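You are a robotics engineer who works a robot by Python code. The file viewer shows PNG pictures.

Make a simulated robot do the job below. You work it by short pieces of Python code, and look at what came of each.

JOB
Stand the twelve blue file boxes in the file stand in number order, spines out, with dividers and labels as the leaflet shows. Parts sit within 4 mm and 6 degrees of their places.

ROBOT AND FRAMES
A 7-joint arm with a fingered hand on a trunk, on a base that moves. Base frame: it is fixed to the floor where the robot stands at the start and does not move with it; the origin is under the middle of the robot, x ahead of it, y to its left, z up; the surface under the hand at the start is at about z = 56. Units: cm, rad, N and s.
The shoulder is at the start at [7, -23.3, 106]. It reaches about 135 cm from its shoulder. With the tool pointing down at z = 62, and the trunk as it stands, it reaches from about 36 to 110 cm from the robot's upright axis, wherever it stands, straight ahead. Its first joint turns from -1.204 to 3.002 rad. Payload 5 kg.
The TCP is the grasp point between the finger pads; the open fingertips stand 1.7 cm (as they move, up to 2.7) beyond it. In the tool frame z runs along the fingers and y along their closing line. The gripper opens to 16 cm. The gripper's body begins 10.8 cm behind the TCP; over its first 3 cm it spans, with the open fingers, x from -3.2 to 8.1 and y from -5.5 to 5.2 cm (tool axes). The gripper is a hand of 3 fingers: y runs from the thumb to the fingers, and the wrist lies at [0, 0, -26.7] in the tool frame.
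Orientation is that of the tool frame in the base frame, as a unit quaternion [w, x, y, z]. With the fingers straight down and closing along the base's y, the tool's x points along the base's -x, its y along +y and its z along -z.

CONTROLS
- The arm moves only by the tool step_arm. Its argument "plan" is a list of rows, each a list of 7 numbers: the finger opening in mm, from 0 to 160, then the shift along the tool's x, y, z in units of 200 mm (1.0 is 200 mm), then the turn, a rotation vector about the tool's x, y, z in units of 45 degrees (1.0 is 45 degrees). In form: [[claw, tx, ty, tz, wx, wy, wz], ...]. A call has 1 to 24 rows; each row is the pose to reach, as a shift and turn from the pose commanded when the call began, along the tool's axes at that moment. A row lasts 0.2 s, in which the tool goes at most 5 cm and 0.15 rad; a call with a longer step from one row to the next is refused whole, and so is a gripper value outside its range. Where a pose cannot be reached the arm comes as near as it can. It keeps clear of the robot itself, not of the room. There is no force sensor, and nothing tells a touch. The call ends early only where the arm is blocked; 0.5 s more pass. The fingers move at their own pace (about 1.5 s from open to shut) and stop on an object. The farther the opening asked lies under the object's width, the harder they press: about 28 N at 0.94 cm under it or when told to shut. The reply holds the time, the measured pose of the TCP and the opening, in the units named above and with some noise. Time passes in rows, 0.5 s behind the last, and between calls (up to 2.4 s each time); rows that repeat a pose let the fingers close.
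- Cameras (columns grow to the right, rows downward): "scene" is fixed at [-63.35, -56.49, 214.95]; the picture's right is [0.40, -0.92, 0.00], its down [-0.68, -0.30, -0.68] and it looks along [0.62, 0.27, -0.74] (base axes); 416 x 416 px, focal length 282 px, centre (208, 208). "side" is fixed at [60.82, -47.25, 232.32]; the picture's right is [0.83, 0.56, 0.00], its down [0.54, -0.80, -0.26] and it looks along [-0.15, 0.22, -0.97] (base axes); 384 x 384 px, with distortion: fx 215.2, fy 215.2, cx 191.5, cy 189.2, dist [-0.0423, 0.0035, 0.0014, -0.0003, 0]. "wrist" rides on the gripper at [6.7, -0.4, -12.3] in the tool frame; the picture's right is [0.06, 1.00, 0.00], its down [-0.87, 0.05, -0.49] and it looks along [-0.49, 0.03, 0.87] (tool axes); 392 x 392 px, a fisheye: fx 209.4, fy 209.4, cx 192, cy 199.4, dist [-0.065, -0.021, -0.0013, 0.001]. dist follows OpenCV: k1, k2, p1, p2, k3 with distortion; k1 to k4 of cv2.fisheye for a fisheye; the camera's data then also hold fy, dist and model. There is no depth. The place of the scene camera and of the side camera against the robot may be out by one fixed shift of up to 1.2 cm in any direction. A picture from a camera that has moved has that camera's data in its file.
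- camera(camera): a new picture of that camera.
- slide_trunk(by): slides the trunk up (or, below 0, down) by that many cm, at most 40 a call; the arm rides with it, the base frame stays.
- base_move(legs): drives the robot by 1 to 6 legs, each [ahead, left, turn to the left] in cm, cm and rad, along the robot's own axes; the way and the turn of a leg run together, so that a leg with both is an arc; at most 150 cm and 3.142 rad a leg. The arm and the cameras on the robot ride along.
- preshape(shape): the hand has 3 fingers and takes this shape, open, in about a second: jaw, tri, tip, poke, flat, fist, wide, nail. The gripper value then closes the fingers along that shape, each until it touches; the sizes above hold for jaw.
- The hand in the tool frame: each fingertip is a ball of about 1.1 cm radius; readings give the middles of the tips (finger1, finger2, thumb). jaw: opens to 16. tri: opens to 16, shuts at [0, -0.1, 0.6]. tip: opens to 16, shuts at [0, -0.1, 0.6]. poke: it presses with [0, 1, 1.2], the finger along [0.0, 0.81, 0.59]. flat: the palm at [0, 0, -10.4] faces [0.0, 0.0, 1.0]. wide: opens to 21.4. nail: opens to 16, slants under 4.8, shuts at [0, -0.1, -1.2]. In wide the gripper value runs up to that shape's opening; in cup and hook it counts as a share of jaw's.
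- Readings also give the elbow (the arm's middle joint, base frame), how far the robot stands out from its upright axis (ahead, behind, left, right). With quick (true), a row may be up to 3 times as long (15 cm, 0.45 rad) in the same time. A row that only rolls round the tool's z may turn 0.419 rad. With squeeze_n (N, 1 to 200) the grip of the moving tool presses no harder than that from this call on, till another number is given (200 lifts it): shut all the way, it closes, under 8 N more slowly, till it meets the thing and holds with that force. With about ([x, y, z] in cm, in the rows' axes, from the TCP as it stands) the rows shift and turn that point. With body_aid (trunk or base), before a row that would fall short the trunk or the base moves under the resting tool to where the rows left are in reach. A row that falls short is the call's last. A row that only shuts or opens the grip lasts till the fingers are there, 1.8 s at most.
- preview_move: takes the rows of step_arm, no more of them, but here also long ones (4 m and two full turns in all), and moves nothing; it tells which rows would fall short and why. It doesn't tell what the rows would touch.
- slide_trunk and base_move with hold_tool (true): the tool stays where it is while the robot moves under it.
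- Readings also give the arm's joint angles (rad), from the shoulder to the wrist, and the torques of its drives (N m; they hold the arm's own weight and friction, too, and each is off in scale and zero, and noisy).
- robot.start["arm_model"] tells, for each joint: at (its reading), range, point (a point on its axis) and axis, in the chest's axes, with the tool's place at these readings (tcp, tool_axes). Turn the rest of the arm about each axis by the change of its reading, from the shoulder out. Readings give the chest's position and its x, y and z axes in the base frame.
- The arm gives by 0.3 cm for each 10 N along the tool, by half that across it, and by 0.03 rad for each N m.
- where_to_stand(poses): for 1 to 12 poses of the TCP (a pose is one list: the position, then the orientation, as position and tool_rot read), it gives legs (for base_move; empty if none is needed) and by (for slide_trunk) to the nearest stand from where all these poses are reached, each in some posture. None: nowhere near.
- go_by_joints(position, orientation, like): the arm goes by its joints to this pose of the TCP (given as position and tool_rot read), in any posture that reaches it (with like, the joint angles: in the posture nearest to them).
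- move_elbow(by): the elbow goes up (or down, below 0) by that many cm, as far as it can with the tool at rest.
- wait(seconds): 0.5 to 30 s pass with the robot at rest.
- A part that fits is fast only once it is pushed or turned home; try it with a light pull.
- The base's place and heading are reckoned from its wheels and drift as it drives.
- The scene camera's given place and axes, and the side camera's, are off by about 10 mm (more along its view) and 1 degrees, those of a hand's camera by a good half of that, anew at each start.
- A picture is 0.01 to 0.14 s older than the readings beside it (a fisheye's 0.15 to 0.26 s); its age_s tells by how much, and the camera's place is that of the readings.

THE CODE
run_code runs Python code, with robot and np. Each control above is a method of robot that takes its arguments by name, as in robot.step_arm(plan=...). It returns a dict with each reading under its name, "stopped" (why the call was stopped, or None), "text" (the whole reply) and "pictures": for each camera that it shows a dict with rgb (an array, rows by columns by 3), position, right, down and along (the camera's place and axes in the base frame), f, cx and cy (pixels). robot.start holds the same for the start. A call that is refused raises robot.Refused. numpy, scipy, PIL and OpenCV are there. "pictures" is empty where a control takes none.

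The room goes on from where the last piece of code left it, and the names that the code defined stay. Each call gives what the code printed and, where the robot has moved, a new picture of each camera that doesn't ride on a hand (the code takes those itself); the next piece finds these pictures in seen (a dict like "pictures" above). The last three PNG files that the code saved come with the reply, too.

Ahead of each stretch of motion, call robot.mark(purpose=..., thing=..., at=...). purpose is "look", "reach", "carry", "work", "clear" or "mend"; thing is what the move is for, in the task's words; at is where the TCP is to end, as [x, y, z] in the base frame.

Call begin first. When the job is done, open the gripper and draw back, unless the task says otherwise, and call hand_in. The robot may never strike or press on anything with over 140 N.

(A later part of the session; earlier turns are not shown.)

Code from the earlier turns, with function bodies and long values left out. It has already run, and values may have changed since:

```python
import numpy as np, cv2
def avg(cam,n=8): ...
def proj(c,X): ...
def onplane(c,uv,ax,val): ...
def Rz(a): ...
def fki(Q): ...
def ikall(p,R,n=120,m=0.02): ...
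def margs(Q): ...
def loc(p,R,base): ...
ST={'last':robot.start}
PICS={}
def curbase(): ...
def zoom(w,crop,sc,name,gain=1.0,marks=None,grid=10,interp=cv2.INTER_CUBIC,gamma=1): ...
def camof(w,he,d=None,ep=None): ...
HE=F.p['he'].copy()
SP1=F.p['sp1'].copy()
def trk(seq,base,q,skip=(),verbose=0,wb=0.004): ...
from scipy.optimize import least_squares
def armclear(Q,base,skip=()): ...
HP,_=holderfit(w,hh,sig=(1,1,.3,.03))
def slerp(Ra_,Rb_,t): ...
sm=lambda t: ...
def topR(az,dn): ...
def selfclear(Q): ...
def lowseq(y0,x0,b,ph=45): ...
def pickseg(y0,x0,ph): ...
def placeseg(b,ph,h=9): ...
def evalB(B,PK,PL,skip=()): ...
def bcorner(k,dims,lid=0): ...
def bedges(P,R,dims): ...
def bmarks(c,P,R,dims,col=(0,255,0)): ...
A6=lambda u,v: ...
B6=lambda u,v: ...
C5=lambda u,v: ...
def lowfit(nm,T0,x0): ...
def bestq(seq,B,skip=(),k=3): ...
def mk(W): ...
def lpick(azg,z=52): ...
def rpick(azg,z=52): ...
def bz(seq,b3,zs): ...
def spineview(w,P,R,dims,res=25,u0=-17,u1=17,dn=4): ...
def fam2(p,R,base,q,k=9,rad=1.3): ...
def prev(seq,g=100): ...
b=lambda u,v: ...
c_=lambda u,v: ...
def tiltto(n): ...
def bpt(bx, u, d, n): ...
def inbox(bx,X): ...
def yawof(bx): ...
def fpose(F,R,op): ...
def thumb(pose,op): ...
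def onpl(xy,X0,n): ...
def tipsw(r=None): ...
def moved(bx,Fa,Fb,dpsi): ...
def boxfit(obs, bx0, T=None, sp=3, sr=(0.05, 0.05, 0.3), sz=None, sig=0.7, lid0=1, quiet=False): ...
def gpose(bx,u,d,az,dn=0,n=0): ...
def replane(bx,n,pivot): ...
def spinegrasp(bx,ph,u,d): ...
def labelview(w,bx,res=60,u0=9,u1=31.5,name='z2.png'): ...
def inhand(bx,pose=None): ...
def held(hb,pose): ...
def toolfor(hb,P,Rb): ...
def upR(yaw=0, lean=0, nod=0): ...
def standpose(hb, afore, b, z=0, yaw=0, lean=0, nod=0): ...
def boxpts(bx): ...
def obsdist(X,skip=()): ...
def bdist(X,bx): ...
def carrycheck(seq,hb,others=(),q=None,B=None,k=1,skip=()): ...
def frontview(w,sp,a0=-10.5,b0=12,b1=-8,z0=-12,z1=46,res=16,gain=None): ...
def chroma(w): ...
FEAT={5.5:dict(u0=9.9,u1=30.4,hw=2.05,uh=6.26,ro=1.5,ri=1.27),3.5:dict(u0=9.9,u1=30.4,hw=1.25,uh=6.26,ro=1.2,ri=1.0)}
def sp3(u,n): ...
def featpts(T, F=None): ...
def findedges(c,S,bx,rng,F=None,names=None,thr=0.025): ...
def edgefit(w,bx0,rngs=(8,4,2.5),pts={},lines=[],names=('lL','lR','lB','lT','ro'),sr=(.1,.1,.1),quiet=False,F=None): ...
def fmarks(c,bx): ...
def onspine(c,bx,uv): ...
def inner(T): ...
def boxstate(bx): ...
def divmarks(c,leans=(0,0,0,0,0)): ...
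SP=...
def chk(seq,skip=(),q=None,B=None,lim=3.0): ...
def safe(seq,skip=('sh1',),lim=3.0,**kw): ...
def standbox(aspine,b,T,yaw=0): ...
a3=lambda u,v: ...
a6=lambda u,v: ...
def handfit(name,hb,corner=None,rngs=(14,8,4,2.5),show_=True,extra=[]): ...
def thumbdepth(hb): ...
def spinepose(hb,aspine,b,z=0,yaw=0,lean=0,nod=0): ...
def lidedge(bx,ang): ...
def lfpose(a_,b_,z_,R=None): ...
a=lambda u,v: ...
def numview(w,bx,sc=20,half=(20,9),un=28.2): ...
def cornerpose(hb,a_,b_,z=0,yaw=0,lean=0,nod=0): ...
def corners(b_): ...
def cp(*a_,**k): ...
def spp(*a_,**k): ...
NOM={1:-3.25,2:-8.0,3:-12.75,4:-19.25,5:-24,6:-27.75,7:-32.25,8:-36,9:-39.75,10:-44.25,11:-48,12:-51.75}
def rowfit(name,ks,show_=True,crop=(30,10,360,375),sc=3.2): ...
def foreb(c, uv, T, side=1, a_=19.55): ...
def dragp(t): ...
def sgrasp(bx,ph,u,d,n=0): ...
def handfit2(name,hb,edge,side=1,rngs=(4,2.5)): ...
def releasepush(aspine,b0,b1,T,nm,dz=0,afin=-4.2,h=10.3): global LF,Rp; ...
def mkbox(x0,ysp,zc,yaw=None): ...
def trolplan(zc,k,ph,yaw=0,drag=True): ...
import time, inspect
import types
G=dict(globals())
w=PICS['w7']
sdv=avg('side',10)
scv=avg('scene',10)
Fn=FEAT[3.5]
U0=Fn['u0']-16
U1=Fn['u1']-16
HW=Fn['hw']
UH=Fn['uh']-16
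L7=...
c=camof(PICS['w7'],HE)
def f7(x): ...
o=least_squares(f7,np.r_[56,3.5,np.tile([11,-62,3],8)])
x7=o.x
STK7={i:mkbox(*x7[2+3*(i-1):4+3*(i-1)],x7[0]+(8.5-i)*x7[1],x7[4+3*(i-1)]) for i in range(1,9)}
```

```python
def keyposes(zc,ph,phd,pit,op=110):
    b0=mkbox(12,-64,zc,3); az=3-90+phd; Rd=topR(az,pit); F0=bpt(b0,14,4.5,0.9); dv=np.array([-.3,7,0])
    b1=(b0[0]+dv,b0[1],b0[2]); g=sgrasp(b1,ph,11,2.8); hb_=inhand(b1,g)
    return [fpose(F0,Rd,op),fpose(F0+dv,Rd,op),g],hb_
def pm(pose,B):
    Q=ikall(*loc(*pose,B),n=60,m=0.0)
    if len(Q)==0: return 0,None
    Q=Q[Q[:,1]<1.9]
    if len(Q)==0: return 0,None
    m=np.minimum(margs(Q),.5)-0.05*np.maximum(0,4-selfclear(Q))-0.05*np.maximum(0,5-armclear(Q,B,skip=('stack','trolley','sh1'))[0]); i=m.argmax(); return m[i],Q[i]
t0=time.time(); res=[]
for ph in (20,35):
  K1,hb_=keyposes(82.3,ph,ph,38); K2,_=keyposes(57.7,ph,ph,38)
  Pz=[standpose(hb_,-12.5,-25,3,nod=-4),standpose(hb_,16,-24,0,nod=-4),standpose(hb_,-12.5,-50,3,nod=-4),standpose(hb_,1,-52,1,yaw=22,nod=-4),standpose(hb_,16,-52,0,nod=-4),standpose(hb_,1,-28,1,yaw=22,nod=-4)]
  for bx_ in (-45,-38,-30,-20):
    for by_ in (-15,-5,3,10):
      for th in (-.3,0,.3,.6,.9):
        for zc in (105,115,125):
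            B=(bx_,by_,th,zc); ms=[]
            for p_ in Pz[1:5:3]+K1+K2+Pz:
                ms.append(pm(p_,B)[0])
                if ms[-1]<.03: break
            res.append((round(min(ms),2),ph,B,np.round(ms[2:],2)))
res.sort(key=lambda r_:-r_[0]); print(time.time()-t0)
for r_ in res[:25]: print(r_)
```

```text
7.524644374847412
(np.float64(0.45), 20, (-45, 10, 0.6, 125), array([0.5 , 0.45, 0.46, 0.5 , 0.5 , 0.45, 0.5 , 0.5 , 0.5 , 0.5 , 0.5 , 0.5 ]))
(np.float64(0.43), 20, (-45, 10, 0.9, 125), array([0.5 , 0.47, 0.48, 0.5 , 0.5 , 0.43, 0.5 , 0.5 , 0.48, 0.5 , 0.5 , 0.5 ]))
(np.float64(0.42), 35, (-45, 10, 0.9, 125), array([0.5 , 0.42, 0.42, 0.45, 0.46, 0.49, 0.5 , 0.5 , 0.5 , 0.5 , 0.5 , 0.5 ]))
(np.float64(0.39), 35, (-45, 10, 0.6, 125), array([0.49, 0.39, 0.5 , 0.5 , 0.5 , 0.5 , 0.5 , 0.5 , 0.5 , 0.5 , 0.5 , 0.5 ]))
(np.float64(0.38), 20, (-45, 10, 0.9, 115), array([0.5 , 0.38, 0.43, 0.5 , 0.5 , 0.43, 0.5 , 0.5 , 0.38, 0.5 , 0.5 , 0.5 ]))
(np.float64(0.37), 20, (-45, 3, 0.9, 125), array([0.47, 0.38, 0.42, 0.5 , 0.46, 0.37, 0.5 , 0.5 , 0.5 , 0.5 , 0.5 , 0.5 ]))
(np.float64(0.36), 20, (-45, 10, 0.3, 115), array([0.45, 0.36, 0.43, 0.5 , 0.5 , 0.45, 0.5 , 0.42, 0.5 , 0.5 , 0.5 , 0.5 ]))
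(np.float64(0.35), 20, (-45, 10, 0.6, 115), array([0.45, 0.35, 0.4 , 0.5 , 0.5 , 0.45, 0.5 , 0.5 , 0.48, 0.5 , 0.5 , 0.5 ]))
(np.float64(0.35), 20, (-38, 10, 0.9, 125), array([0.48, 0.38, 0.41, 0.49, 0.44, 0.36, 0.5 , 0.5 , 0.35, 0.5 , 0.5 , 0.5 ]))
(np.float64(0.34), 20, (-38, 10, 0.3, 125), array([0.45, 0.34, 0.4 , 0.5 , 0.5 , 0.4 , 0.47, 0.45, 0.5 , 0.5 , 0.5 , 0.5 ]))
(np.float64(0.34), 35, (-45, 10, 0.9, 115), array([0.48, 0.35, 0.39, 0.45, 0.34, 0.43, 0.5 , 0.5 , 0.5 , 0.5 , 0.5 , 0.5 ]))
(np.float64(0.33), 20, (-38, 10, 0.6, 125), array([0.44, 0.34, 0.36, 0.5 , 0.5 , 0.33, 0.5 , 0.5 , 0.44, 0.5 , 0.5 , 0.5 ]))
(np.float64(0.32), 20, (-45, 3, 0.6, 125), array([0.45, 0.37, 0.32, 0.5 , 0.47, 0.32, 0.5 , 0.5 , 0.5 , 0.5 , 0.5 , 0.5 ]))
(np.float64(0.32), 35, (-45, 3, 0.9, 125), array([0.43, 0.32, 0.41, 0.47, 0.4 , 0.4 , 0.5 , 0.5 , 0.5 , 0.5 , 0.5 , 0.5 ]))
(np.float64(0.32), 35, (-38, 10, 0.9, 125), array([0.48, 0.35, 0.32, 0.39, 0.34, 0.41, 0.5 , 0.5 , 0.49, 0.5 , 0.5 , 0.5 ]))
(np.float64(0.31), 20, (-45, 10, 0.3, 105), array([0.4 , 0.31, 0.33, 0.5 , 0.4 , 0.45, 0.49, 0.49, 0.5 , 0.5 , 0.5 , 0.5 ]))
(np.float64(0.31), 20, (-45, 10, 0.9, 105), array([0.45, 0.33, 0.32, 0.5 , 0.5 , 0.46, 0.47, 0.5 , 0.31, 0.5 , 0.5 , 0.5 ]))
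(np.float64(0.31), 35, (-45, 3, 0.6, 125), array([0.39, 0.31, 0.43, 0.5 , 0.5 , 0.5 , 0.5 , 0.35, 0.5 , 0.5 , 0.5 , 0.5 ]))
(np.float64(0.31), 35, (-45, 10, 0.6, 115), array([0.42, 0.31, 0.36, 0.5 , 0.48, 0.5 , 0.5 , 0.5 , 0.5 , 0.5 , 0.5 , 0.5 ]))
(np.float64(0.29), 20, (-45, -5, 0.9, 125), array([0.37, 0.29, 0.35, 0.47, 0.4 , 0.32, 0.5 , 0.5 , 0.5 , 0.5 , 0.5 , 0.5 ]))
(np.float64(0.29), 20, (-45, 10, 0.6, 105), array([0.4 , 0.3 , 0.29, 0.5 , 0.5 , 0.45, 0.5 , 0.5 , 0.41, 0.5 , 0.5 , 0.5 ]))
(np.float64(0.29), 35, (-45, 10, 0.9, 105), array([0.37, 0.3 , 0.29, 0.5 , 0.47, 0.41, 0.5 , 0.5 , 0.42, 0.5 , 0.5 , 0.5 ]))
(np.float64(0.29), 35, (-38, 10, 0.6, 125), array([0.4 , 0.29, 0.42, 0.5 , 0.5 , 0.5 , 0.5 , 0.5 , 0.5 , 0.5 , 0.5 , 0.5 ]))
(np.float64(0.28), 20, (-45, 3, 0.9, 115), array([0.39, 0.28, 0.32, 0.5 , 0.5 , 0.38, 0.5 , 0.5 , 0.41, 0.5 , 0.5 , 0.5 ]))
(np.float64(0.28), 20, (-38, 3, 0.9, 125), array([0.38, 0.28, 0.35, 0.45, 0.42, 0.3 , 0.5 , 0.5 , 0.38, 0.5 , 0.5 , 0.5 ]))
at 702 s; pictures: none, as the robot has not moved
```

```python
Bc=curbase(); print(Bc)
def allfam(pose,B,k=7):
    Q=ikall(*loc(*pose,B),n=200,m=0.02); Q=Q[Q[:,1]<2.0]
    if len(Q)==0: print('none'); return
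    Q=Q[np.argsort(Q[:,1])]; E=fki(Q)[2]@Rz(B[2]).T+[B[0],B[1],B[3]]
    for t in np.linspace(Q[0,1],Q[-1,1],k):
        i=np.abs(Q[:,1]-t).argmin(); print('   ',Q[i],'m %.2f'%margs(Q)[i],'E',E[i].round(),'self %.0f'%selfclear(Q[i])[0],'cl %.0f'%armclear(Q[i],B,skip=('stack','trolley','sh1'))[0][0])
for ph in (25,):
  B=Bc[:3]+(125,)
  K1,hb_=keyposes(82.3,ph,ph,38); K2,_=keyposes(57.7,ph,ph,38)
  for nm,p_ in (('drag top',K1[1]),('grasp top',K1[2]),('drag low',K2[1]),('grasp low',K2[2]),('pre5',standpose(hb_,-12.5,-25,3,nod=-4)),('in5',standpose(hb_,16,-24,0,nod=-4)),('pre12',standpose(hb_,1,-52,1,yaw=22,nod=-4))):
    print(nm,p_[0].round()); allfam(p_,B)
```

```text
(np.float64(-38.26), np.float64(2.41), np.float64(0.922), 100.01)
drag top [ 24. -57.  80.]
    [-0.08  0.04  1.48  2.25  1.29 -1.21 -0.87] m 0.18 E [-13. -13.  69.] self 2 cl 42
    [-0.98  0.22  0.87  2.24  1.33 -1.45  0.23] m 0.13 E [-30. -50.  93.] self 20 cl 42
    [ 0.96  0.41  2.13  2.27  0.51 -1.02 -1.48] m 0.24 E [28. 11. 95.] self 37 cl 33
    [ 1.24  0.59  2.22  2.27  0.29 -1.   -1.65] m 0.24 E [ 36.   7. 108.] self 41 cl 42
    [ 1.53  0.77  2.24  2.27  0.08 -0.99 -1.81] m 0.24 E [ 40.  -1. 121.] self 42 cl 34
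    [ 1.91  0.95  2.17  2.27 -0.14 -0.99 -1.98] m 0.24 E [ 39. -12. 133.] self 42 cl 34
    [ 2.94  1.13  1.63  2.27 -0.52 -1.02 -2.28] m 0.02 E [ 28. -34. 145.] self 42 cl 42
grasp top [ 23. -59.  82.]
    [-0.09 -0.27  1.56  2.15  0.46 -0.31 -0.06] m 0.13 E [-28.  -3.  70.] self -15 cl 35
    [-0.47 -0.19  1.14  2.13  0.91 -0.39  0.08] m 0.21 E [-36. -21.  75.] self -9 cl 41
    [-0.62 -0.11  0.97  2.12  1.1  -0.44  0.13] m 0.29 E [-37. -29.  78.] self -1 cl 41
    [-0.73 -0.02  0.84  2.11  1.26 -0.49  0.16] m 0.21 E [-36. -35.  82.] self 5 cl 41
    [-0.82  0.06  0.74  2.1   1.39 -0.53  0.19] m 0.07 E [-35. -40.  85.] self 10 cl 41
    [ 0.72  0.14  2.46  2.14 -0.6  -0.33 -0.41] m 0.10 E [13. 15. 82.] self 23 cl 21
    [ 0.79  0.22  2.54  2.14 -0.71 -0.35 -0.44] m 0.03 E [17. 14. 85.] self 25 cl 24
drag low [ 24. -57.  55.]
    [-0.12 -0.21  1.51  1.89  0.45 -0.81  0.07] m 0.19 E [-26.  -6.  70.] self -12 cl 39
    [-0.55 -0.11  1.05  1.88  0.64 -0.93  0.48] m 0.29 E [-35. -26.  76.] self -4 cl 40
    [-0.72 -0.01  0.86  1.88  0.7  -1.    0.68] m 0.39 E [-35. -35.  81.] self 5 cl 40
    [ 0.62  0.1   2.33  1.9  -0.02 -0.72 -0.65] m 0.23 E [ 9. 13. 78.] self 21 cl 22
    [ 0.72  0.2   2.45  1.9  -0.11 -0.72 -0.77] m 0.12 E [15. 13. 82.] self 27 cl 24
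    [ 0.8   0.3   2.54  1.9  -0.18 -0.73 -0.88] m 0.03 E [21. 11. 86.] self 31 cl 28
    [-1.13  0.4   0.45  1.88  0.63 -1.2   1.47] m 0.03 E [-24. -56. 100.] self 28 cl 40
grasp low [ 23. -59.  58.]
    [-0.04 -0.27  1.59  1.66  0.42  0.14  0.11] m 0.14 E [-26.  -1.  70.] self -15 cl 33
    [-0.68  0.11  0.53  1.55  1.39 -0.37  0.62] m 0.07 E [-29. -37.  80.] self 8 cl 41
    [-0.7   0.14  0.48  1.54  1.44 -0.4   0.64] m 0.03 E [-28. -38.  81.] self 10 cl 41
    [-1.01  0.91 -0.08  1.64 -0.69 -1.99 -2.88] m 0.02 E [  3. -54. 104.] self 37 cl 41
    [-0.61  1.23 -1.04  1.64  0.69 -1.99  2.6 ] m 0.02 E [ 19. -46. 106.] self 37 cl 41
    [ 2.53  1.92  2.11  1.64  0.69 -1.99  2.6 ] m 0.02 E [ 19. -46. 106.] self 37 cl 41
    [ 2.26  1.99  2.54  1.67  0.26 -1.95  2.85] m 0.02 E [ 14. -50. 107.] self 37 cl 41
pre5 [ 52.  36. 104.]
    [ 0.32 -0.38  0.57  1.9   0.05  0.19  0.99] m 0.03 E [-19.  21.  76.] self 4 cl 8
    [ 0.24 -0.21  0.35  1.9   0.32  0.17  1.1 ] m 0.19 E [-14.  13.  72.] self 1 cl 11
    [ 0.19 -0.04  0.17  1.89  0.55  0.13  1.2 ] m 0.36 E [-9.  7. 71.] self 3 cl 13
    [ 0.18  0.12 -0.    1.88  0.77  0.08  1.29] m 0.52 E [-2.  1. 71.] self 9 cl 14
    [ 0.2   0.27 -0.17  1.86  0.98  0.01  1.36] m 0.49 E [ 4. -3. 73.] self 16 cl 15
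    [ 0.25  0.44 -0.37  1.84  1.2  -0.08  1.44] m 0.27 E [12. -7. 76.] self 24 cl 15
    [ 0.35  0.61 -0.63  1.81  1.44 -0.2   1.5 ] m 0.03 E [20. -9. 82.] self 32 cl 16
in5 [ 81.  39. 101.]
    [ 1.03 -0.18  1.52  1.16 -0.76  0.17  0.43] m 0.22 E [ 8. 36. 97.] self 33 cl 4
    [ 1.42 -0.02  2.42  1.03 -1.27 -0.42 -0.07] m 0.15 E [ 19.  37. 114.] self 42 cl 23
    [0.58 0.15 0.37 1.22 0.38 0.33 1.39] m 0.55 E [12. 15. 81.] self 25 cl 21
    [0.55 0.31 0.07 1.18 0.67 0.22 1.64] m 0.71 E [17.  9. 82.] self 28 cl 23
    [ 0.57  0.47 -0.25  1.13  0.92  0.05  1.86] m 0.55 E [22.  4. 85.] self 33 cl 23
    [ 0.67  0.63 -0.66  1.07  1.14 -0.2   2.07] m 0.32 E [28.  0. 90.] self 39 cl 23
    [ 1.09  0.79 -1.71  0.97  1.44 -0.85  2.43] m 0.03 E [ 36.   1. 105.] self 47 cl 23
pre12 [ 70.   2. 102.]
    [ 0.63  0.07  1.57  1.69 -1.19 -0.14  1.48] m 0.28 E [10. 16. 80.] self 24 cl 20
    [ 0.    0.29  0.88  1.77 -0.29  0.17  1.91] m 0.70 E [  1. -15.  72.] self 16 cl 26
    [-0.23  0.52  0.62  1.77  0.17  0.18  2.15] m 0.74 E [  3. -30.  78.] self 26 cl 26
    [-0.38  0.75  0.41  1.76  0.54  0.12  2.34] m 0.66 E [  8. -39.  87.] self 36 cl 26
    [-0.49  0.98  0.22  1.73  0.86  0.02  2.5 ] m 0.50 E [ 15. -43.  96.] self 43 cl 26
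    [-0.55  1.21 -0.01  1.7   1.16 -0.13  2.63] m 0.31 E [ 22. -43. 106.] self 49 cl 26
    [-0.3   1.44 -0.52  1.66  1.44 -0.31  2.72] m 0.03 E [ 28. -39. 115.] self 52 cl 26
at 702 s; pictures: none, as the robot has not moved
```

```python
def bez(A,Cs,Bp,ts,rt):
    Pn=[A[0]]+[np.array(c_,float) for c_ in Cs]+[Bp[0]]; out=[]
    for t in ts:
        L=Pn
        while len(L)>1: L=[a_*(1-t)+b_*t for a_,b_ in zip(L[:-1],L[1:])]
        out.append((L[0],slerp(A[1],Bp[1],rt(t))))
    return out
sst=lambda t,t0=.1,t1=.95: (lambda s:0.5*s+0.5*s*s*(3-2*s))(np.clip((t-t0)/(t1-t0),0,1))
def carryway(g,pre,n=12,c1=(0,14,16),c2=(-12,-12,2)):
    return bez(g,[g[0]+c1,pre[0]+c2],pre,np.linspace(0,1,n+1)[1:],sst)
def trolplan2(zc,k,ph,yaw=0,pit=38,phd=None):
    K,hb_=keyposes(zc,ph,ph if phd is None else phd,pit); g=K[2]; pre=standpose(hb_,-12.5,NOM[k]-1,3,yaw=yaw,nod=-4)
    A=mk(K); Bq=carryway(g,pre); C_=mk([pre,standpose(hb_,1,NOM[k],1,yaw=yaw,nod=-4),standpose(hb_,4,NOM[k],1,nod=-4),standpose(hb_,16,NOM[k],0,nod=-4)])[1:]
    return A+Bq+C_,hb_,len(A)
def evalp(seq,B):
    best=None
    Q=ikall(*loc(*seq[-1],B),n=100,m=.05); Q=Q[(Q[:,1]<1.5)&(np.abs(Q[:,2])<1.2)] if len(Q) else Q
    if len(Q)==0: return None
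    q=Q[margs(Q).argmax()]
    o0=trk(seq[::-1],B,q,('stack','trolley','sh1'))
    if not o0['ok']: return None
    o1=trk(seq,B,o0['q'],('stack','trolley','sh1'))
    if not o1['ok']: return None
    return min(o0['m'],o1['m']),min(selfclear(o0['Q']).min(),selfclear(o1['Q']).min()),min(o0['cl'][0],o1['cl'][0]),o1['Q']
t0=time.time(); res=[]
for ph in (20,32):
  S_=[trolplan2(82.3,5,ph)[0],trolplan2(57.7,12,ph,22)[0]]
  for bx_ in (-50,-42,-34):
    for by_ in (2,9):
      for th in (0,.25,.5,.75):
        for zc in (105,118,130):
            B=(bx_,by_,th,zc); e=[]
            for s_ in S_:
                e.append(evalp(s_,B))
                if e[-1] is None: break
            if e[-1] is None: continue
            res.append((ph,B,[(x_[0],round(x_[1]),x_[2]) for x_ in e],e[0][3][1],e[1][3][1]))
sco=lambda r_:min(min(x_[0],.3)*10+min(x_[1],10)*.2 for x_ in r_[2])
res.sort(key=lambda r_:-sco(r_)); print(time.time()-t0,len(res))
for r_ in res[:20]: print(r_)
```

```text
4.932093858718872 18
(32, (-50, 9, 0.75, 118), [(0.02, 5, 13.8), (0.25, 8, 16.1)], array([-0.48,  0.32,  1.13,  2.12,  0.76, -1.46,  0.07]), array([-0.56,  0.2 ,  0.94,  1.83,  0.42, -1.03,  0.63]))
(20, (-50, 9, 0.5, 118), [(0.04, 3, 10.0), (0.07, 10, 17.4)], array([ 0.54,  0.12,  1.08,  2.04,  1.33, -0.8 , -1.25]), array([-0.19,  0.29,  0.59,  1.73,  1.11, -1.03,  0.03]))
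(20, (-50, 9, 0.75, 118), [(0.04, 3, 7.8), (0.2, 5, 17.4)], array([ 0.42,  0.3 ,  1.37,  2.04,  1.35, -0.91, -1.26]), array([-0.31,  0.19,  0.96,  1.75,  0.94, -1.03,  0.12]))
(20, (-50, 9, 0.75, 130), [(0.13, -3, 11.6), (0.18, 5, 17.4)], array([-0.18,  0.26,  1.05,  1.91,  1.3 , -1.12, -0.45]), array([-0.33,  0.18,  0.88,  1.54,  0.76, -0.88,  0.43]))
(32, (-42, 9, 0.5, 130), [(0.1, -2, 14.0), (0.16, 13, 16.1)], array([-0.55,  0.31,  0.73,  2.12,  0.69, -1.26,  0.35]), array([-0.57,  0.33,  0.48,  1.71,  0.58, -0.88,  0.75]))
(20, (-50, 2, 0.75, 118), [(0.04, 0, 10.0), (0.16, 2, 17.4)], array([ 0.55,  0.19,  1.34,  2.14,  1.32, -0.79, -1.33]), array([-0.2 ,  0.13,  0.91,  1.81,  1.13, -0.95, -0.11]))
(20, (-50, 2, 0.75, 130), [(0.13, -8, 11.2), (0.1, 5, 17.4)], array([ 0.09,  0.12,  1.13,  2.  ,  1.3 , -0.92, -0.73]), array([-0.33,  0.17,  0.75,  1.6 ,  0.95, -0.9 ,  0.35]))
(32, (-50, 9, 0.75, 130), [(0.16, -14, 9.7), (0.39, -2, 16.1)], array([-0.17,  0.11,  1.26,  2.  ,  0.6 , -1.16, -0.12]), array([-0.36,  0.09,  1.04,  1.61,  0.41, -0.77,  0.44]))
(20, (-42, 9, 0.25, 130), [(0.07, -13, 11.7), (0.03, 7, 17.4)], array([ 0.13,  0.06,  0.6 ,  2.  ,  1.35, -0.91, -0.74]), array([-0.16,  0.22,  0.33,  1.6 ,  0.95, -0.84,  0.24]))
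(20, (-42, 9, 0.5, 130), [(0.07, -13, 11.8), (0.09, 7, 17.4)], array([-0.  ,  0.12,  0.88,  2.05,  1.32, -1.01, -0.67]), array([-0.37,  0.24,  0.53,  1.65,  0.89, -0.92,  0.44]))
(20, (-42, 2, 0.5, 130), [(0.07, -15, 12.1), (0.07, 0, 17.4)], array([ 0.13, -0.03,  0.9 ,  2.12,  1.32, -0.86, -0.82]), array([-0.27,  0.11,  0.54,  1.7 ,  1.02, -0.83,  0.21]))
(20, (-42, 9, 0.75, 130), [(0.03, -13, 11.6), (0.16, 5, 17.4)], array([-0.2 ,  0.12,  1.16,  2.05,  1.22, -1.12, -0.48]), array([-0.56,  0.17,  0.75,  1.66,  0.76, -0.95,  0.65]))
(20, (-42, 2, 0.75, 130), [(0.05, -16, 12.0), (0.15, -3, 17.4)], array([-0.03,  0.04,  1.14,  2.13,  1.33, -0.99, -0.72]), array([-0.4 ,  0.05,  0.79,  1.72,  0.92, -0.87,  0.35]))
(32, (-42, 2, 0.75, 130), [(0.05, -16, 13.8), (0.27, 1, 16.1)], array([-0.39,  0.02,  1.06,  2.19,  0.83, -1.19, -0.08]), array([-0.61,  0.09,  0.72,  1.78,  0.63, -0.85,  0.63]))
(32, (-42, 9, 0.75, 130), [(0.05, -16, 12.0), (0.29, 5, 16.1)], array([-0.49,  0.04,  1.22,  2.12,  0.26, -1.2 ,  0.45]), array([-0.68,  0.14,  0.78,  1.71,  0.45, -0.83,  0.82]))
(20, (-34, 2, 0.25, 130), [(0.06, -18, 12.8), (0.06, 0, 17.4)], array([ 0.09, -0.14,  0.63,  2.21,  1.33, -0.82, -0.86]), array([-0.28,  0.11,  0.27,  1.77,  1.08, -0.79,  0.15]))
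(20, (-34, 9, 0.25, 130), [(0.06, -18, 12.1), (0.06, 7, 17.4)], array([ 0.02,  0.01,  0.65,  2.14,  1.33, -0.96, -0.76]), array([-0.33,  0.24,  0.29,  1.73,  0.97, -0.87,  0.33]))
(20, (-34, 2, 0.5, 130), [(0.0, -18, 12.7), (0.09, -3, 17.4)], array([-0.  , -0.08,  0.9 ,  2.25,  1.33, -0.93, -0.8 ]), array([-0.41,  0.06,  0.52,  1.81,  1.01, -0.83,  0.26]))
at 702 s; pictures: none, as the robot has not moved
```

```python
def trolplan3(zc,k,ph,yaw,pit,phd,c1,c2,t0_):
    K,hb_=keyposes(zc,ph,phd,pit); g=K[2]; pre=standpose(hb_,-12.5,NOM[k]-1,3,yaw=yaw,nod=-4)
    A=mk(K); Bq=bez(g,[g[0]+c1,pre[0]+c2],pre,np.linspace(0,1,13)[1:],lambda t:sst(t,t0_,.95)); C_=mk([pre,standpose(hb_,1,NOM[k],1,yaw=yaw,nod=-4),standpose(hb_,4,NOM[k],1,nod=-4),standpose(hb_,16,NOM[k],0,nod=-4)])[1:]
    return A+Bq+C_,hb_,len(A)
t0=time.time(); res=[]
for ph,phd in ((30,35),(42,45)):
  S_=[trolplan3(82.3,5,ph,0,35,phd,(8,14,14),(-6,-18,2),.1)[0],trolplan3(57.7,12,ph,22,35,phd,(4,14,18),(-10,-14,0),.1)[0]]
  for bx_ in (-58,-50,-42,-34):
    for by_ in (-25,-15,-5,5,10):
      for th in (-.25,0,.25,.5,.75):
        B=[(bx_,by_,th,zc) for zc in (100,110,120,130)]; e=[]
        for s_ in S_:
            ee=[(evalp(s_,b_),b_[3]) for b_ in B]; ee=[(min(x_[0],.3)*10+min(x_[1],10)*.2,z_,x_) for x_,z_ in ee if x_ is not None]
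            if not ee: e=None; break
            e.append(max(ee,key=lambda t:t[0]))
        if e is None: continue
        res.append((round(min(x_[0] for x_ in e),2),ph,B[0][:3],[(x_[1],x_[2][0],round(x_[2][1]),x_[2][2]) for x_ in e],e[0][2][3][1],e[1][2][3][1]))
res.sort(key=lambda r_:-r_[0]); print(time.time()-t0,len(res))
for r_ in res[:20]: print(r_)
```

```text
8.892675399780273 19
(4.4, 30, (-58, 10, 0.75), [(110, 0.24, 10, 6.9), (100, 0.28, 11, 16.4)], array([-0.38,  0.5 ,  1.1 ,  2.03,  1.07, -1.42, -0.28]), array([-0.26,  0.26,  1.15,  1.93,  0.58, -1.13,  0.04]))
(2.9, 30, (-50, 10, 0.5), [(110, 0.09, 17, 14.7), (120, 0.18, 20, 16.4)], array([-0.63,  0.71,  0.76,  2.18,  1.02, -1.54,  0.18]), array([-0.58,  0.49,  0.44,  1.76,  0.67, -0.96,  0.73]))
(2.8, 30, (-50, 10, 0.75), [(110, 0.08, 14, 15.1), (120, 0.31, 7, 16.4)], array([-0.43,  0.35,  1.22,  2.18,  0.82, -1.45, -0.13]), array([-0.58,  0.18,  0.9 ,  1.77,  0.48, -0.84,  0.6 ]))
(2.7, 30, (-50, 5, 0.75), [(110, 0.07, 12, 15.1), (120, 0.28, 3, 16.4)], array([-0.81,  0.49,  1.01,  2.25,  0.98, -1.53,  0.22]), array([-0.5 ,  0.12,  0.88,  1.82,  0.6 , -0.84,  0.43]))
(2.7, 42, (-50, 10, 0.5), [(100, 0.07, 10, 10.3), (110, 0.28, 11, 14.7)], array([ 0.12,  0.38,  1.2 ,  2.26,  0.07, -1.62, -0.04]), array([-0.56,  0.33,  0.79,  1.95,  0.2 , -0.94,  0.67]))
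(np.float64(0.73), 42, (-50, 5, 0.75), [(110, 0.05, 1, 7.4), (110, 0.22, 3, 14.7)], array([ 0.18,  0.19,  1.62,  2.27, -0.08, -1.44, -0.15]), array([-0.64,  0.13,  1.02,  2.01,  0.18, -0.92,  0.67]))
(np.float64(0.63), 42, (-42, 10, 0.75), [(130, 0.09, -1, 14.1), (130, 0.25, 10, 14.7)], array([-0.98,  0.15,  1.03,  2.09,  0.04, -0.88,  1.07]), array([-0.85,  0.22,  0.66,  1.66,  0.42, -0.57,  0.97]))
(np.float64(0.53), 30, (-42, 10, 0.25), [(120, 0.14, -4, 12.8), (120, 0.04, 13, 16.4)], array([ 0.06,  0.1 ,  0.69,  2.2 ,  1.04, -1.13, -0.71]), array([-0.41,  0.38,  0.3 ,  1.85,  0.73, -0.88,  0.42]))
(np.float64(0.1), 30, (-42, 10, 0.5), [(130, 0.1, -5, 12.9), (120, 0.21, 12, 16.4)], array([-0.45,  0.17,  0.84,  2.11,  0.57, -1.06,  0.23]), array([-0.65,  0.33,  0.54,  1.87,  0.66, -0.89,  0.63]))
(np.float64(-1.0), 30, (-42, 5, 0.5), [(120, 0.06, -8, 13.0), (120, 0.12, 9, 16.4)], array([ 0.05,  0.01,  1.02,  2.29,  0.98, -1.13, -0.76]), array([-0.59,  0.29,  0.48,  1.92,  0.8 , -0.88,  0.47]))
(np.float64(-1.03), 42, (-34, 5, 0.5), [(130, 0.04, -7, 16.1), (130, 0.21, 16, 14.7)], array([-0.92,  0.24,  0.72,  2.26,  0.35, -0.95,  0.77]), array([-0.86,  0.43,  0.25,  1.8 ,  0.71, -0.65,  0.91]))
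(np.float64(-1.09), 30, (-42, -5, 0.75), [(130, 0.15, -13, 14.1), (130, 0.16, -2, 16.4)], array([-0.26, -0.13,  1.03,  2.26,  0.86, -0.97, -0.26]), array([-0.57,  0.04,  0.6 ,  1.8 ,  0.85, -0.7 ,  0.47]))
(np.float64(-1.09), 30, (-34, 10, 0.75), [(130, 0.03, -7, 13.9), (130, 0.19, 3, 16.4)], array([-0.95,  0.04,  0.97,  2.18,  0.32, -1.  ,  0.88]), array([-0.8 ,  0.07,  0.71,  1.74,  0.55, -0.64,  0.83]))
(np.float64(-1.11), 42, (-42, 5, 0.75), [(130, 0.16, -14, 13.1), (130, 0.25, 9, 14.7)], array([-0.65, -0.03,  1.19,  2.16, -0.02, -0.94,  0.7 ]), array([-0.84,  0.21,  0.59,  1.72,  0.52, -0.62,  0.91]))
(np.float64(-1.71), 30, (-34, -5, 0.5), [(130, 0.1, -14, 15.0), (130, 0.09, -1, 16.4)], array([-0.43, -0.04,  0.58,  2.35,  1.11, -0.92, -0.3 ]), array([-0.59,  0.13,  0.3 ,  1.87,  0.97, -0.66,  0.41]))
(np.float64(-1.86), 30, (-42, 5, 0.75), [(120, 0.0, -9, 11.1), (130, 0.27, 3, 16.4)], array([-0.1 , -0.01,  1.39,  2.29,  0.57, -1.21, -0.31]), array([-0.66,  0.11,  0.69,  1.72,  0.64, -0.7 ,  0.68]))
(np.float64(-1.97), 42, (-34, 10, 0.75), [(130, 0.04, -12, 14.1), (130, 0.14, 6, 14.7)], array([-0.95, -0.04,  1.12,  2.16, -0.05, -0.8 ,  1.  ]), array([-0.93,  0.12,  0.66,  1.73,  0.43, -0.5 ,  0.96]))
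(np.float64(-2.29), 30, (-34, 5, 0.25), [(120, 0.01, -12, 14.4), (130, 0.07, 10, 16.4)], array([-0.04,  0.  ,  0.66,  2.38,  1.17, -1.12, -0.84]), array([-0.51,  0.36,  0.13,  1.78,  0.85, -0.72,  0.54]))
(np.float64(-2.55), 30, (-34, -15, 0.75), [(130, 0.08, -17, 15.3), (130, 0.1, -12, 16.4)], array([-0.45, -0.18,  0.65,  2.43,  1.29, -0.83, -0.4 ]), array([-0.57, -0.13,  0.49,  1.93,  1.01, -0.58,  0.3 ]))
at 702 s; pictures: none, as the robot has not moved
```

```python
def segbest(seq,B,nq=6):
    Q=ikall(*loc(*seq[-1],B),n=60,m=.05)
    if len(Q)==0: return None
    Q=Q[(Q[:,1]<1.5)&(np.abs(Q[:,2])<1.5)&(np.abs(Q[:,6])<2.7)]
    if len(Q)==0: return None
    Q=Q[np.argsort(Q[:,4])]; best=None
    for q in Q[np.linspace(0,len(Q)-1,nq).astype(int)]:
        o=trk(seq[::-1],B,q,('stack','trolley','sh1'))
        if not o['ok']: continue
        m_=min(o['m'],o['Q'][:,1].min()+.2); s_=min(m_,.4)*10+min(selfclear(o['Q']).min(),10)*.1
        if best is None or s_>best[0]: best=(round(s_,2),round(m_,2),round(selfclear(o['Q']).min()),o['Q'][::-1])
    return best
t0=time.time(); res=[]
for ph in (20,30,40):
  K1,hb_=keyposes(82.3,ph,ph+5,35); K2,_=keyposes(57.7,ph,ph+5,35)
  K1=mk(K1+[(K1[2][0]+[0,5,4],K1[2][1])]); K2=mk(K2+[(K2[2][0]+[0,5,6],K2[2][1])])
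  for bx_ in (-52,-44,-36):
    for by_ in (0,7):
      for th in (0,.25,.5,.75):
        e=[]
        for s_ in (K1,K2):
            ee=[(segbest(s_,(bx_,by_,th,zc),4),zc) for zc in (100,110,120,130)]; ee=[x_ for x_ in ee if x_[0]]
            e.append(max(ee,key=lambda t:t[0][0]) if ee else None)
        if None in e: continue
        res.append((min(x_[0][0] for x_ in e),ph,(bx_,by_,th),[(x_[1],)+x_[0][1:3] for x_ in e],e[0][0][3][1],e[0][0][3][-2]))
res.sort(key=lambda r_:-r_[0]); print(time.time()-t0,len(res))
for r_ in res[:30]: print(r_)
```

```text
20.14140295982361 72
(5.0, 40, (-52, 7, 0), [(120, np.float64(0.44), 15), (100, np.float64(0.47), 15)], array([ 0.09,  0.4 ,  0.13,  2.01,  0.79, -1.25, -0.13]), array([-0.02,  0.38,  0.03,  1.94,  0.86, -0.58, -0.01]))
(5.0, 40, (-52, 7, 0.25), [(120, 0.41, 13), (100, np.float64(0.41), 12)], array([-0.11,  0.35,  0.55,  2.1 ,  0.55, -1.25,  0.01]), array([-0.23,  0.35,  0.38,  2.02,  0.8 , -0.59,  0.04]))
(5.0, 40, (-52, 7, 0.5), [(130, np.float64(0.42), 11), (110, np.float64(0.42), 10)], array([-0.35,  0.22,  0.89,  2.02,  0.2 , -1.05,  0.38]), array([-0.44,  0.25,  0.62,  1.9 ,  0.76, -0.44,  0.26]))
(5.0, 40, (-44, 7, 0), [(130, 0.46, 14), (110, np.float64(0.48), 13)], array([-0.17,  0.39,  0.19,  2.05,  0.52, -1.09,  0.21]), array([-0.22,  0.4 ,  0.01,  1.92,  0.88, -0.44,  0.16]))
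(5.0, 40, (-44, 7, 0.25), [(130, 0.4, 12), (110, np.float64(0.46), 12)], array([-0.4 ,  0.34,  0.54,  2.11,  0.35, -1.07,  0.41]), array([-0.42,  0.31,  0.33,  1.98,  0.83, -0.43,  0.22]))
(np.float64(4.98), 40, (-52, 0, 0), [(130, np.float64(0.43), 10), (110, 0.44, 10)], array([ 0.03,  0.3 ,  0.01,  1.95,  0.88, -1.06, -0.12]), array([-0.05,  0.29, -0.09,  1.83,  0.94, -0.4 ,  0.02]))
(np.float64(4.88), 40, (-44, 0, 0), [(130, 0.42, 9), (110, 0.44, 9)], array([-0.12,  0.33,  0.04,  2.09,  0.89, -1.07, -0.11]), array([-0.2 ,  0.3 , -0.06,  1.97,  0.95, -0.39,  0.02]))
(np.float64(4.82), 40, (-52, 0, 0.25), [(130, np.float64(0.4), 8), (110, np.float64(0.4), 8)], array([-0.15,  0.27,  0.37,  2.04,  0.76, -1.07, -0.06]), array([-0.22,  0.24,  0.25,  1.92,  0.88, -0.4 ,  0.04]))
(np.float64(4.73), 40, (-52, 7, 0.75), [(130, np.float64(0.38), 11), (110, np.float64(0.37), 10)], array([-0.67,  0.2 ,  1.1 ,  2.02,  0.01, -1.01,  0.82]), array([-0.66,  0.19,  0.8 ,  1.89,  0.8 , -0.47,  0.43]))
(4.4, 40, (-36, 7, 0), [(130, 0.34, 12), (110, 0.41, 12)], array([-0.35,  0.4 ,  0.26,  2.17,  0.45, -1.07,  0.33]), array([-0.38,  0.35,  0.09,  2.04,  0.83, -0.4 ,  0.17]))
(np.float64(4.24), 40, (-44, 0, 0.25), [(130, 0.35, 9), (110, np.float64(0.36), 6)], array([-0.34,  0.29,  0.37,  2.17,  0.74, -1.08,  0.06]), array([-0.38,  0.25,  0.23,  2.03,  0.94, -0.39,  0.08]))
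(np.float64(4.14), 30, (-52, 7, 0), [(130, np.float64(0.35), 7), (120, np.float64(0.36), 6)], array([ 0.14,  0.19,  0.15,  1.84,  1.01, -0.97, -0.33]), array([ 0.04,  0.19,  0.06,  1.73,  0.95, -0.35, -0.06]))
(4.0, 40, (-36, 7, 0.25), [(130, 0.3, 11), (120, np.float64(0.4), 9)], array([-0.62,  0.36,  0.56,  2.21,  0.3 , -1.04,  0.59]), array([-0.57,  0.27,  0.36,  2.08,  0.83, -0.39,  0.26]))
(np.float64(3.96), 30, (-44, 7, 0.25), [(130, np.float64(0.34), 5), (110, np.float64(0.34), 5)], array([-0.19,  0.23,  0.46,  2.07,  0.94, -1.05, -0.19]), array([-0.26,  0.18,  0.37,  1.95,  0.94, -0.38, -0.  ]))
(np.float64(3.93), 30, (-36, 7, 0), [(130, np.float64(0.35), 5), (120, np.float64(0.36), 5)], array([-0.15,  0.21,  0.21,  2.13,  0.99, -1.03, -0.28]), array([-0.25,  0.2 ,  0.11,  2.  ,  0.95, -0.36, -0.03]))
(np.float64(3.92), 30, (-44, 7, 0), [(130, np.float64(0.35), 5), (120, np.float64(0.36), 5)], array([ 0.01,  0.18,  0.19,  2.  ,  1.01, -0.99, -0.34]), array([-0.1 ,  0.19,  0.09,  1.88,  0.95, -0.36, -0.06]))
(np.float64(3.91), 40, (-52, 0, 0.5), [(130, np.float64(0.34), 6), (110, np.float64(0.34), 6)], array([-0.36,  0.23,  0.7 ,  2.09,  0.55, -1.08,  0.18]), array([-0.38,  0.17,  0.55,  1.96,  0.83, -0.41,  0.12]))
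(np.float64(3.78), 30, (-52, 7, 0.25), [(130, np.float64(0.33), 5), (110, np.float64(0.33), 5)], array([-0.01,  0.21,  0.47,  1.93,  0.94, -1.  , -0.28]), array([-0.1 ,  0.17,  0.39,  1.82,  0.89, -0.36, -0.05]))
(np.float64(3.78), 30, (-52, 7, 0.75), [(120, np.float64(0.33), 7), (100, np.float64(0.32), 6)], array([-0.34,  0.24,  1.13,  2.11,  0.76, -1.27, -0.09]), array([-0.39,  0.14,  0.99,  2.03,  0.86, -0.59,  0.01]))
(np.float64(3.66), 40, (-36, 0, 0), [(130, 0.29, 8), (120, np.float64(0.39), 6)], array([-0.29,  0.3 ,  0.11,  2.22,  0.83, -1.05, -0.07]), array([-0.36,  0.3 , -0.03,  2.08,  0.95, -0.36,  0.04]))
(np.float64(3.59), 30, (-52, 7, 0.5), [(120, 0.31, 5), (100, np.float64(0.31), 5)], array([-0.03,  0.26,  0.81,  2.08,  1.16, -1.17, -0.61]), array([-0.17,  0.14,  0.76,  2.03,  0.83, -0.52, -0.16]))
(np.float64(3.59), 40, (-44, 7, 0.5), [(130, np.float64(0.31), 6), (100, 0.29, 7)], array([-0.59,  0.22,  0.87,  2.13,  0.13, -1.03,  0.64]), array([-0.56,  0.15,  0.65,  2.01,  0.73, -0.4 ,  0.29]))
(np.float64(3.34), 40, (-44, 0, 0.5), [(130, np.float64(0.3), 4), (110, np.float64(0.3), 4)], array([-0.57,  0.21,  0.69,  2.21,  0.51, -1.07,  0.36]), array([-0.53,  0.13,  0.52,  2.07,  0.88, -0.39,  0.17]))
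(np.float64(3.25), 30, (-36, 7, 0.25), [(130, np.float64(0.29), 3), (110, np.float64(0.31), 3)], array([-0.35,  0.18,  0.51,  2.19,  0.85, -1.06, -0.08]), array([-0.42,  0.15,  0.38,  2.06,  0.95, -0.38,  0.05]))
(np.float64(3.18), 40, (-36, 7, 0.5), [(130, 0.23, 9), (120, np.float64(0.29), 6)], array([-0.9 ,  0.27,  0.79,  2.22,  0.2 , -0.97,  0.88]), array([-0.75,  0.15,  0.58,  2.08,  0.83, -0.38,  0.38]))
(np.float64(3.11), 20, (-52, 7, 0.75), [(100, 0.23, 31), (100, np.float64(0.27), 4)], array([ 1.24,  0.39,  1.44,  2.19,  1.02, -0.67, -1.92]), array([ 0.77,  0.16,  1.57,  2.22,  0.35, -0.58, -0.99]))
(np.float64(3.04), 40, (-52, 0, 0.75), [(120, np.float64(0.28), 4), (110, np.float64(0.27), 3)], array([-0.2 ,  0.08,  1.28,  2.22,  0.2 , -1.25,  0.1 ]), array([-0.52,  0.12,  0.88,  2.13,  0.8 , -0.59,  0.13]))
(np.float64(3.03), 30, (-52, 0, 0.25), [(130, np.float64(0.28), 2), (110, np.float64(0.29), 2)], array([ 0.05,  0.11,  0.4 ,  1.98,  1.11, -0.92, -0.47]), array([-0.09,  0.12,  0.29,  1.86,  0.99, -0.32, -0.13]))
(np.float64(2.85), 40, (-44, 7, 0.75), [(130, 0.2, 8), (110, 0.24, 8)], array([-0.93,  0.17,  1.01,  2.11,  0.05, -0.96,  1.03]), array([-0.77,  0.1 ,  0.79,  1.98,  0.82, -0.43,  0.48]))
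(np.float64(2.67), 20, (-52, 7, 0.25), [(130, np.float64(0.24), 2), (100, np.float64(0.23), 4)], array([ 0.19,  0.07,  0.54,  1.86,  1.14, -0.81, -0.55]), array([ 0.05,  0.07,  0.45,  1.75,  0.99, -0.24, -0.19]))
at 702 s; pictures: none, as the robot has not moved
```

```python
def fkb(q,B):
    P,R,*_=fki(q); Rb=Rz(B[2]); return (Rb@P[0]+[B[0],B[1],B[3]],Rb@R[0])
def insseq(hb_,k,yaw):
    pre=standpose(hb_,-12.5,NOM[k]-1,3,yaw=yaw,nod=-4)
    return mk([pre,standpose(hb_,1,NOM[k],1,yaw=yaw,nod=-4),standpose(hb_,4,NOM[k],1,nod=-4),standpose(hb_,16,NOM[k],0,nod=-4)])
ph=38
for B3 in ((-44,7,0),(-44,7,.25),(-44,7,.4),(-40,7,.25),(-48,7,.25)):
  for (zb,k,yaw,zcs) in ((82.3,5,0,(120,128)),(78.8,6,22,(120,128)),(68.2,9,22,(112,120)),(57.7,12,22,(105,112))):
    for zc in zcs:
        B=B3+(zc,); K,hb_=keyposes(zb,ph,ph+5,35); K=mk(K+[(K[2][0]+[0,5,5],K[2][1])]); a_=segbest(K,B); b_=segbest(insseq(hb_,k,yaw),B)
        if a_ is None or b_ is None: print(B,k,'none',a_ is None); continue
        qa,qb=a_[3][-1],b_[3][0]; path=[fkb(qa+(qb-qa)*t,B) for t in np.linspace(0,1,7)]
        print(B,k,a_[:3],b_[:3],'qpre',qb,'mid',path[2][0].round(),path[4][0].round(),min(obsdist(boxpts(held(hb_,p_)),('stack','trolley')) for p_ in path[:-1]))
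```

```text
(-44, 7, 0, 120) 5 none False
(-44, 7, 0, 128) 5 none False
(-44, 7, 0, 120) 6 none False
(-44, 7, 0, 128) 6 none False
(-44, 7, 0, 112) 9 none False
(-44, 7, 0, 120) 9 none False
(-44, 7, 0, 105) 12 (np.float64(4.73), np.float64(0.39), 8) (np.float64(0.99), np.float64(-0.0), 29) qpre [ 0.63  0.29 -0.47  1.66  0.18  0.15  2.1 ] mid [ 42. -38.  76.] [ 53. -19.  91.] (2.7, 'sh1')
(-44, 7, 0, 112) 12 none False
(-44, 7, 0.25, 120) 5 none False
(-44, 7, 0.25, 128) 5 none False
(-44, 7, 0.25, 120) 6 none False
(-44, 7, 0.25, 128) 6 none False
(-44, 7, 0.25, 112) 9 (np.float64(3.9), np.float64(0.33), 6) (np.float64(2.35), np.float64(0.14), 28) qpre [ 0.49  0.4  -0.45  1.72  0.39  0.16  2.03] mid [ 41. -35.  80.] [ 53. -11.  92.] (2.5, 'sh1')
(-44, 7, 0.25, 120) 9 (np.float64(4.49), 0.35, 10) (np.float64(1.78), np.float64(0.08), 21) qpre [ 0.39  0.28 -0.32  1.64  0.26  0.31  1.94] mid [ 41. -35.  79.] [ 53. -11.  90.] (2.5, 'sh1')
(-44, 7, 0.25, 105) 12 (np.float64(4.61), np.float64(0.38), 8) (np.float64(4.68), np.float64(0.37), 34) qpre [ 0.53  0.64 -0.45  1.79  0.43  0.07  2.24] mid [ 43. -35.  77.] [ 54. -16.  93.] (2.3, 'sh1')
(-44, 7, 0.25, 112) 12 (4.5, 0.35, 18) (np.float64(4.34), np.float64(0.33), 32) qpre [ 0.47  0.62 -0.48  1.73  0.49  0.17  2.24] mid [ 42. -36.  75.] [ 53. -17.  90.] (2.6, 'sh1')
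(-44, 7, 0.4, 120) 5 none False
(-44, 7, 0.4, 128) 5 none False
(-44, 7, 0.4, 120) 6 (np.float64(3.84), 0.3, 8) (np.float64(1.95), np.float64(0.1), 17) qpre [ 0.36  0.2  -0.22  1.66  0.24  0.3   1.79] mid [ 41. -33.  84.] [54. -5. 92.] (1.7, 'sh1')
(-44, 7, 0.4, 128) 6 none False
(-44, 7, 0.4, 112) 9 (np.float64(4.23), 0.34, 8) (np.float64(4.54), np.float64(0.35), 31) qpre [ 0.4   0.58 -0.4   1.79  0.52  0.11  2.09] mid [ 42. -32.  80.] [53. -9. 93.] (2.4, 'sh1')
(-44, 7, 0.4, 120) 9 (5.0, 0.4, 14) (np.float64(3.75), np.float64(0.28), 28) qpre [ 0.33  0.51 -0.36  1.71  0.51  0.25  2.07] mid [ 42. -32.  80.] [53. -9. 92.] (2.4, 'sh1')
(-44, 7, 0.4, 105) 12 (4.8, 0.38, 15) (5.0, np.float64(0.56), 36) qpre [ 0.37  0.81 -0.33  1.86  0.54  0.03  2.29] mid [ 43. -34.  75.] [ 54. -15.  91.] (2.3, 'sh1')
(-44, 7, 0.4, 112) 12 (5.0, 0.4, 14) (5.0, np.float64(0.53), 34) qpre [ 0.32  0.78 -0.36  1.8   0.6   0.14  2.29] mid [ 43. -34.  75.] [ 54. -15.  91.] (2.3, 'sh1')
(-40, 7, 0.25, 120) 5 none False
(-40, 7, 0.25, 128) 5 none False
(-40, 7, 0.25, 120) 6 (np.float64(2.53), np.float64(0.23), 2) (np.float64(0.43), np.float64(-0.06), 14) qpre [ 0.37  0.09 -0.34  1.66  0.2   0.3   1.73] mid [ 42. -32.  85.] [54. -5. 94.] (1.4, 'sh1')
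(-40, 7, 0.25, 128) 6 none False
(-40, 7, 0.25, 112) 9 (np.float64(3.35), np.float64(0.29), 5) (np.float64(3.39), np.float64(0.24), 31) qpre [ 0.54  0.55 -0.69  1.8   0.64  0.07  2.11] mid [ 44. -31.  83.] [54. -7. 96.] (2.0, 'sh1')
(-40, 7, 0.25, 120) 9 (4.5, 0.35, 17) (np.float64(2.43), np.float64(0.14), 26) qpre [ 0.41  0.45 -0.56  1.72  0.54  0.24  2.05] mid [ 42. -33.  80.] [ 53. -10.  92.] (2.4, 'sh1')
(-40, 7, 0.25, 105) 12 (4.5, 0.35, 17) (5.0, np.float64(0.44), 34) qpre [ 0.52  0.73 -0.56  1.88  0.57  0.01  2.26] mid [ 43. -35.  75.] [ 54. -16.  91.] (2.4, 'sh1')
(-40, 7, 0.25, 112) 12 (4.5, 0.35, 16) (np.float64(4.94), np.float64(0.39), 31) qpre [ 0.43  0.67 -0.51  1.83  0.55  0.13  2.23] mid [ 43. -35.  75.] [ 54. -16.  90.] (2.4, 'sh1')
(-48, 7, 0.25, 120) 5 none False
(-48, 7, 0.25, 128) 5 none False
(-48, 7, 0.25, 120) 6 none False
(-48, 7, 0.25, 128) 6 none False
(-48, 7, 0.25, 112) 9 none False
(-48, 7, 0.25, 120) 9 none False
(-48, 7, 0.25, 105) 12 (5.0, 0.4, 13) (np.float64(4.02), np.float64(0.3), 35) qpre [ 0.56  0.57 -0.39  1.69  0.35  0.12  2.22] mid [ 42. -36.  75.] [ 53. -17.  90.] (2.7, 'sh1')
(-48, 7, 0.25, 112) 12 (5.0, 0.4, 17) (np.float64(3.45), np.float64(0.24), 32) qpre [ 0.49  0.53 -0.36  1.64  0.35  0.23  2.19] mid [ 42. -36.  75.] [ 53. -18.  90.] (2.7, 'sh1')
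at 702 s; pictures: none, as the robot has not moved
```

```python
ZB={5+i:82.3-3.52*i for i in range(8)}
def pickseq(k,ph,phd=30,pit=41,op=110):
    K,hb_=keyposes(ZB[k],ph,phd,pit,op); g=K[2]
    if k in (6,8,10): g=(g[0]+[0,-3,0],g[1]); K=[(g[0]-g[1][:,2]*8,g[1]),(g[0]+[0,-2,0],g[1]),g]
    return mk(K+[(g[0]+[0,5,5],g[1])]),hb_
t0=time.time()
for ph in (35,):
  for B3 in ((-46,7,.4),(-46,7,.55),(-52,8,.55),(-52,8,.7),(-42,8,.55)):
    print(ph,B3)
    for k in (5,6,7,9,12):
        K,hb_=pickseq(k,ph); I_=insseq(hb_,k,22 if k%3==0 else 0); row=[]
        for zc in (100,108,116,124,132):
            a_=segbest(K,B3+(zc,),5); b_=segbest(I_,B3+(zc,),4); row.append('%d: %s/%s'%(zc,'%.2f(%d)'%a_[1:3] if a_ else '-','%.2f'%b_[1] if b_ else '-'))
        print('  ',k,' | '.join(row))
print(time.time()-t0)
```

```text
35 (-46, 7, 0.4)
   5 100: -/-0.01 | 108: -/-0.06 | 116: -/- | 124: 0.13(23)/- | 132: 0.37(9)/-
   6 100: 0.09(18)/0.28 | 108: 0.18(7)/0.08 | 116: 0.30(7)/0.08 | 124: 0.36(7)/- | 132: 0.36(7)/-
   7 100: -/0.16 | 108: -/0.16 | 116: 0.13(23)/0.07 | 124: 0.32(9)/0.13 | 132: 0.39(9)/-
   9 100: -/0.31 | 108: 0.13(23)/0.28 | 116: 0.29(9)/0.25 | 124: 0.38(9)/0.21 | 132: 0.38(9)/-
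   12 100: 0.13(23)/0.46 | 108: 0.39(9)/0.43 | 116: 0.37(8)/0.39 | 124: 0.35(7)/0.35 | 132: 0.34(6)/0.32
35 (-46, 7, 0.55)
   5 100: -/0.19 | 108: -/0.14 | 116: 0.13(22)/0.06 | 124: 0.31(9)/0.08 | 132: 0.36(8)/-
   6 100: 0.08(18)/0.28 | 108: 0.17(8)/0.26 | 116: 0.29(8)/0.24 | 124: 0.34(8)/0.18 | 132: 0.34(7)/-
   7 100: -/0.31 | 108: -/0.30 | 116: 0.32(9)/0.27 | 124: 0.35(7)/0.22 | 132: 0.35(7)/-
   9 100: -/0.46 | 108: 0.30(10)/0.43 | 116: 0.35(7)/0.39 | 124: 0.34(7)/0.37 | 132: 0.37(7)/0.30
   12 100: 0.13(17)/0.58 | 108: 0.36(8)/0.59 | 116: 0.34(7)/0.54 | 124: 0.35(7)/0.50 | 132: 0.36(7)/0.42
35 (-52, 8, 0.55)
   5 100: -/0.09 | 108: -/0.11 | 116: 0.13(26)/- | 124: 0.27(13)/- | 132: 0.45(12)/-
   6 100: 0.18(12)/0.29 | 108: 0.27(12)/0.22 | 116: 0.38(12)/- | 124: 0.42(11)/- | 132: 0.42(11)/-
   7 100: -/0.33 | 108: 0.13(26)/0.23 | 116: 0.29(14)/0.25 | 124: 0.45(12)/- | 132: 0.38(9)/-
   9 100: 0.13(26)/0.46 | 108: 0.32(14)/0.43 | 116: 0.45(12)/0.38 | 124: 0.44(12)/- | 132: 0.44(11)/-
   12 100: 0.19(13)/0.59 | 108: 0.43(12)/0.58 | 116: 0.43(11)/0.52 | 124: 0.43(11)/0.49 | 132: 0.34(7)/-
35 (-52, 8, 0.7)
   5 100: -/0.34 | 108: 0.04(25)/0.31 | 116: 0.33(16)/0.26 | 124: 0.43(12)/- | 132: 0.40(11)/-
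   6 100: 0.18(14)/0.44 | 108: 0.28(14)/0.44 | 116: 0.38(11)/0.36 | 124: 0.36(10)/- | 132: 0.36(9)/-
   7 100: -/0.46 | 108: 0.31(16)/0.47 | 116: 0.42(12)/0.42 | 124: 0.40(11)/0.28 | 132: 0.39(10)/-
   9 100: 0.30(16)/0.60 | 108: 0.40(12)/0.59 | 116: 0.41(11)/0.52 | 124: 0.39(10)/0.46 | 132: 0.38(9)/-
   12 100: 0.42(11)/0.67 | 108: 0.40(11)/0.72 | 116: 0.31(6)/0.66 | 124: 0.37(9)/0.62 | 132: 0.33(6)/0.45
35 (-42, 8, 0.55)
   5 100: -/0.26 | 108: -/0.22 | 116: 0.17(10)/0.19 | 124: 0.29(9)/0.07 | 132: 0.32(6)/0.05
   6 100: 0.04(18)/0.34 | 108: 0.14(19)/0.30 | 116: 0.26(8)/0.26 | 124: 0.32(8)/0.21 | 132: 0.31(8)/0.18
   7 100: -/0.40 | 108: 0.16(10)/0.34 | 116: 0.27(9)/0.30 | 124: 0.32(6)/0.28 | 132: 0.31(5)/0.16
   9 100: 0.13(22)/0.45 | 108: 0.26(9)/0.46 | 116: 0.33(7)/0.45 | 124: 0.31(6)/0.38 | 132: 0.32(6)/0.32
   12 100: 0.30(8)/0.48 | 108: 0.31(6)/0.53 | 116: 0.32(6)/0.60 | 124: 0.33(6)/0.52 | 132: 0.33(6)/0.45
8.417308330535889
at 702 s; pictures: none, as the robot has not moved
```

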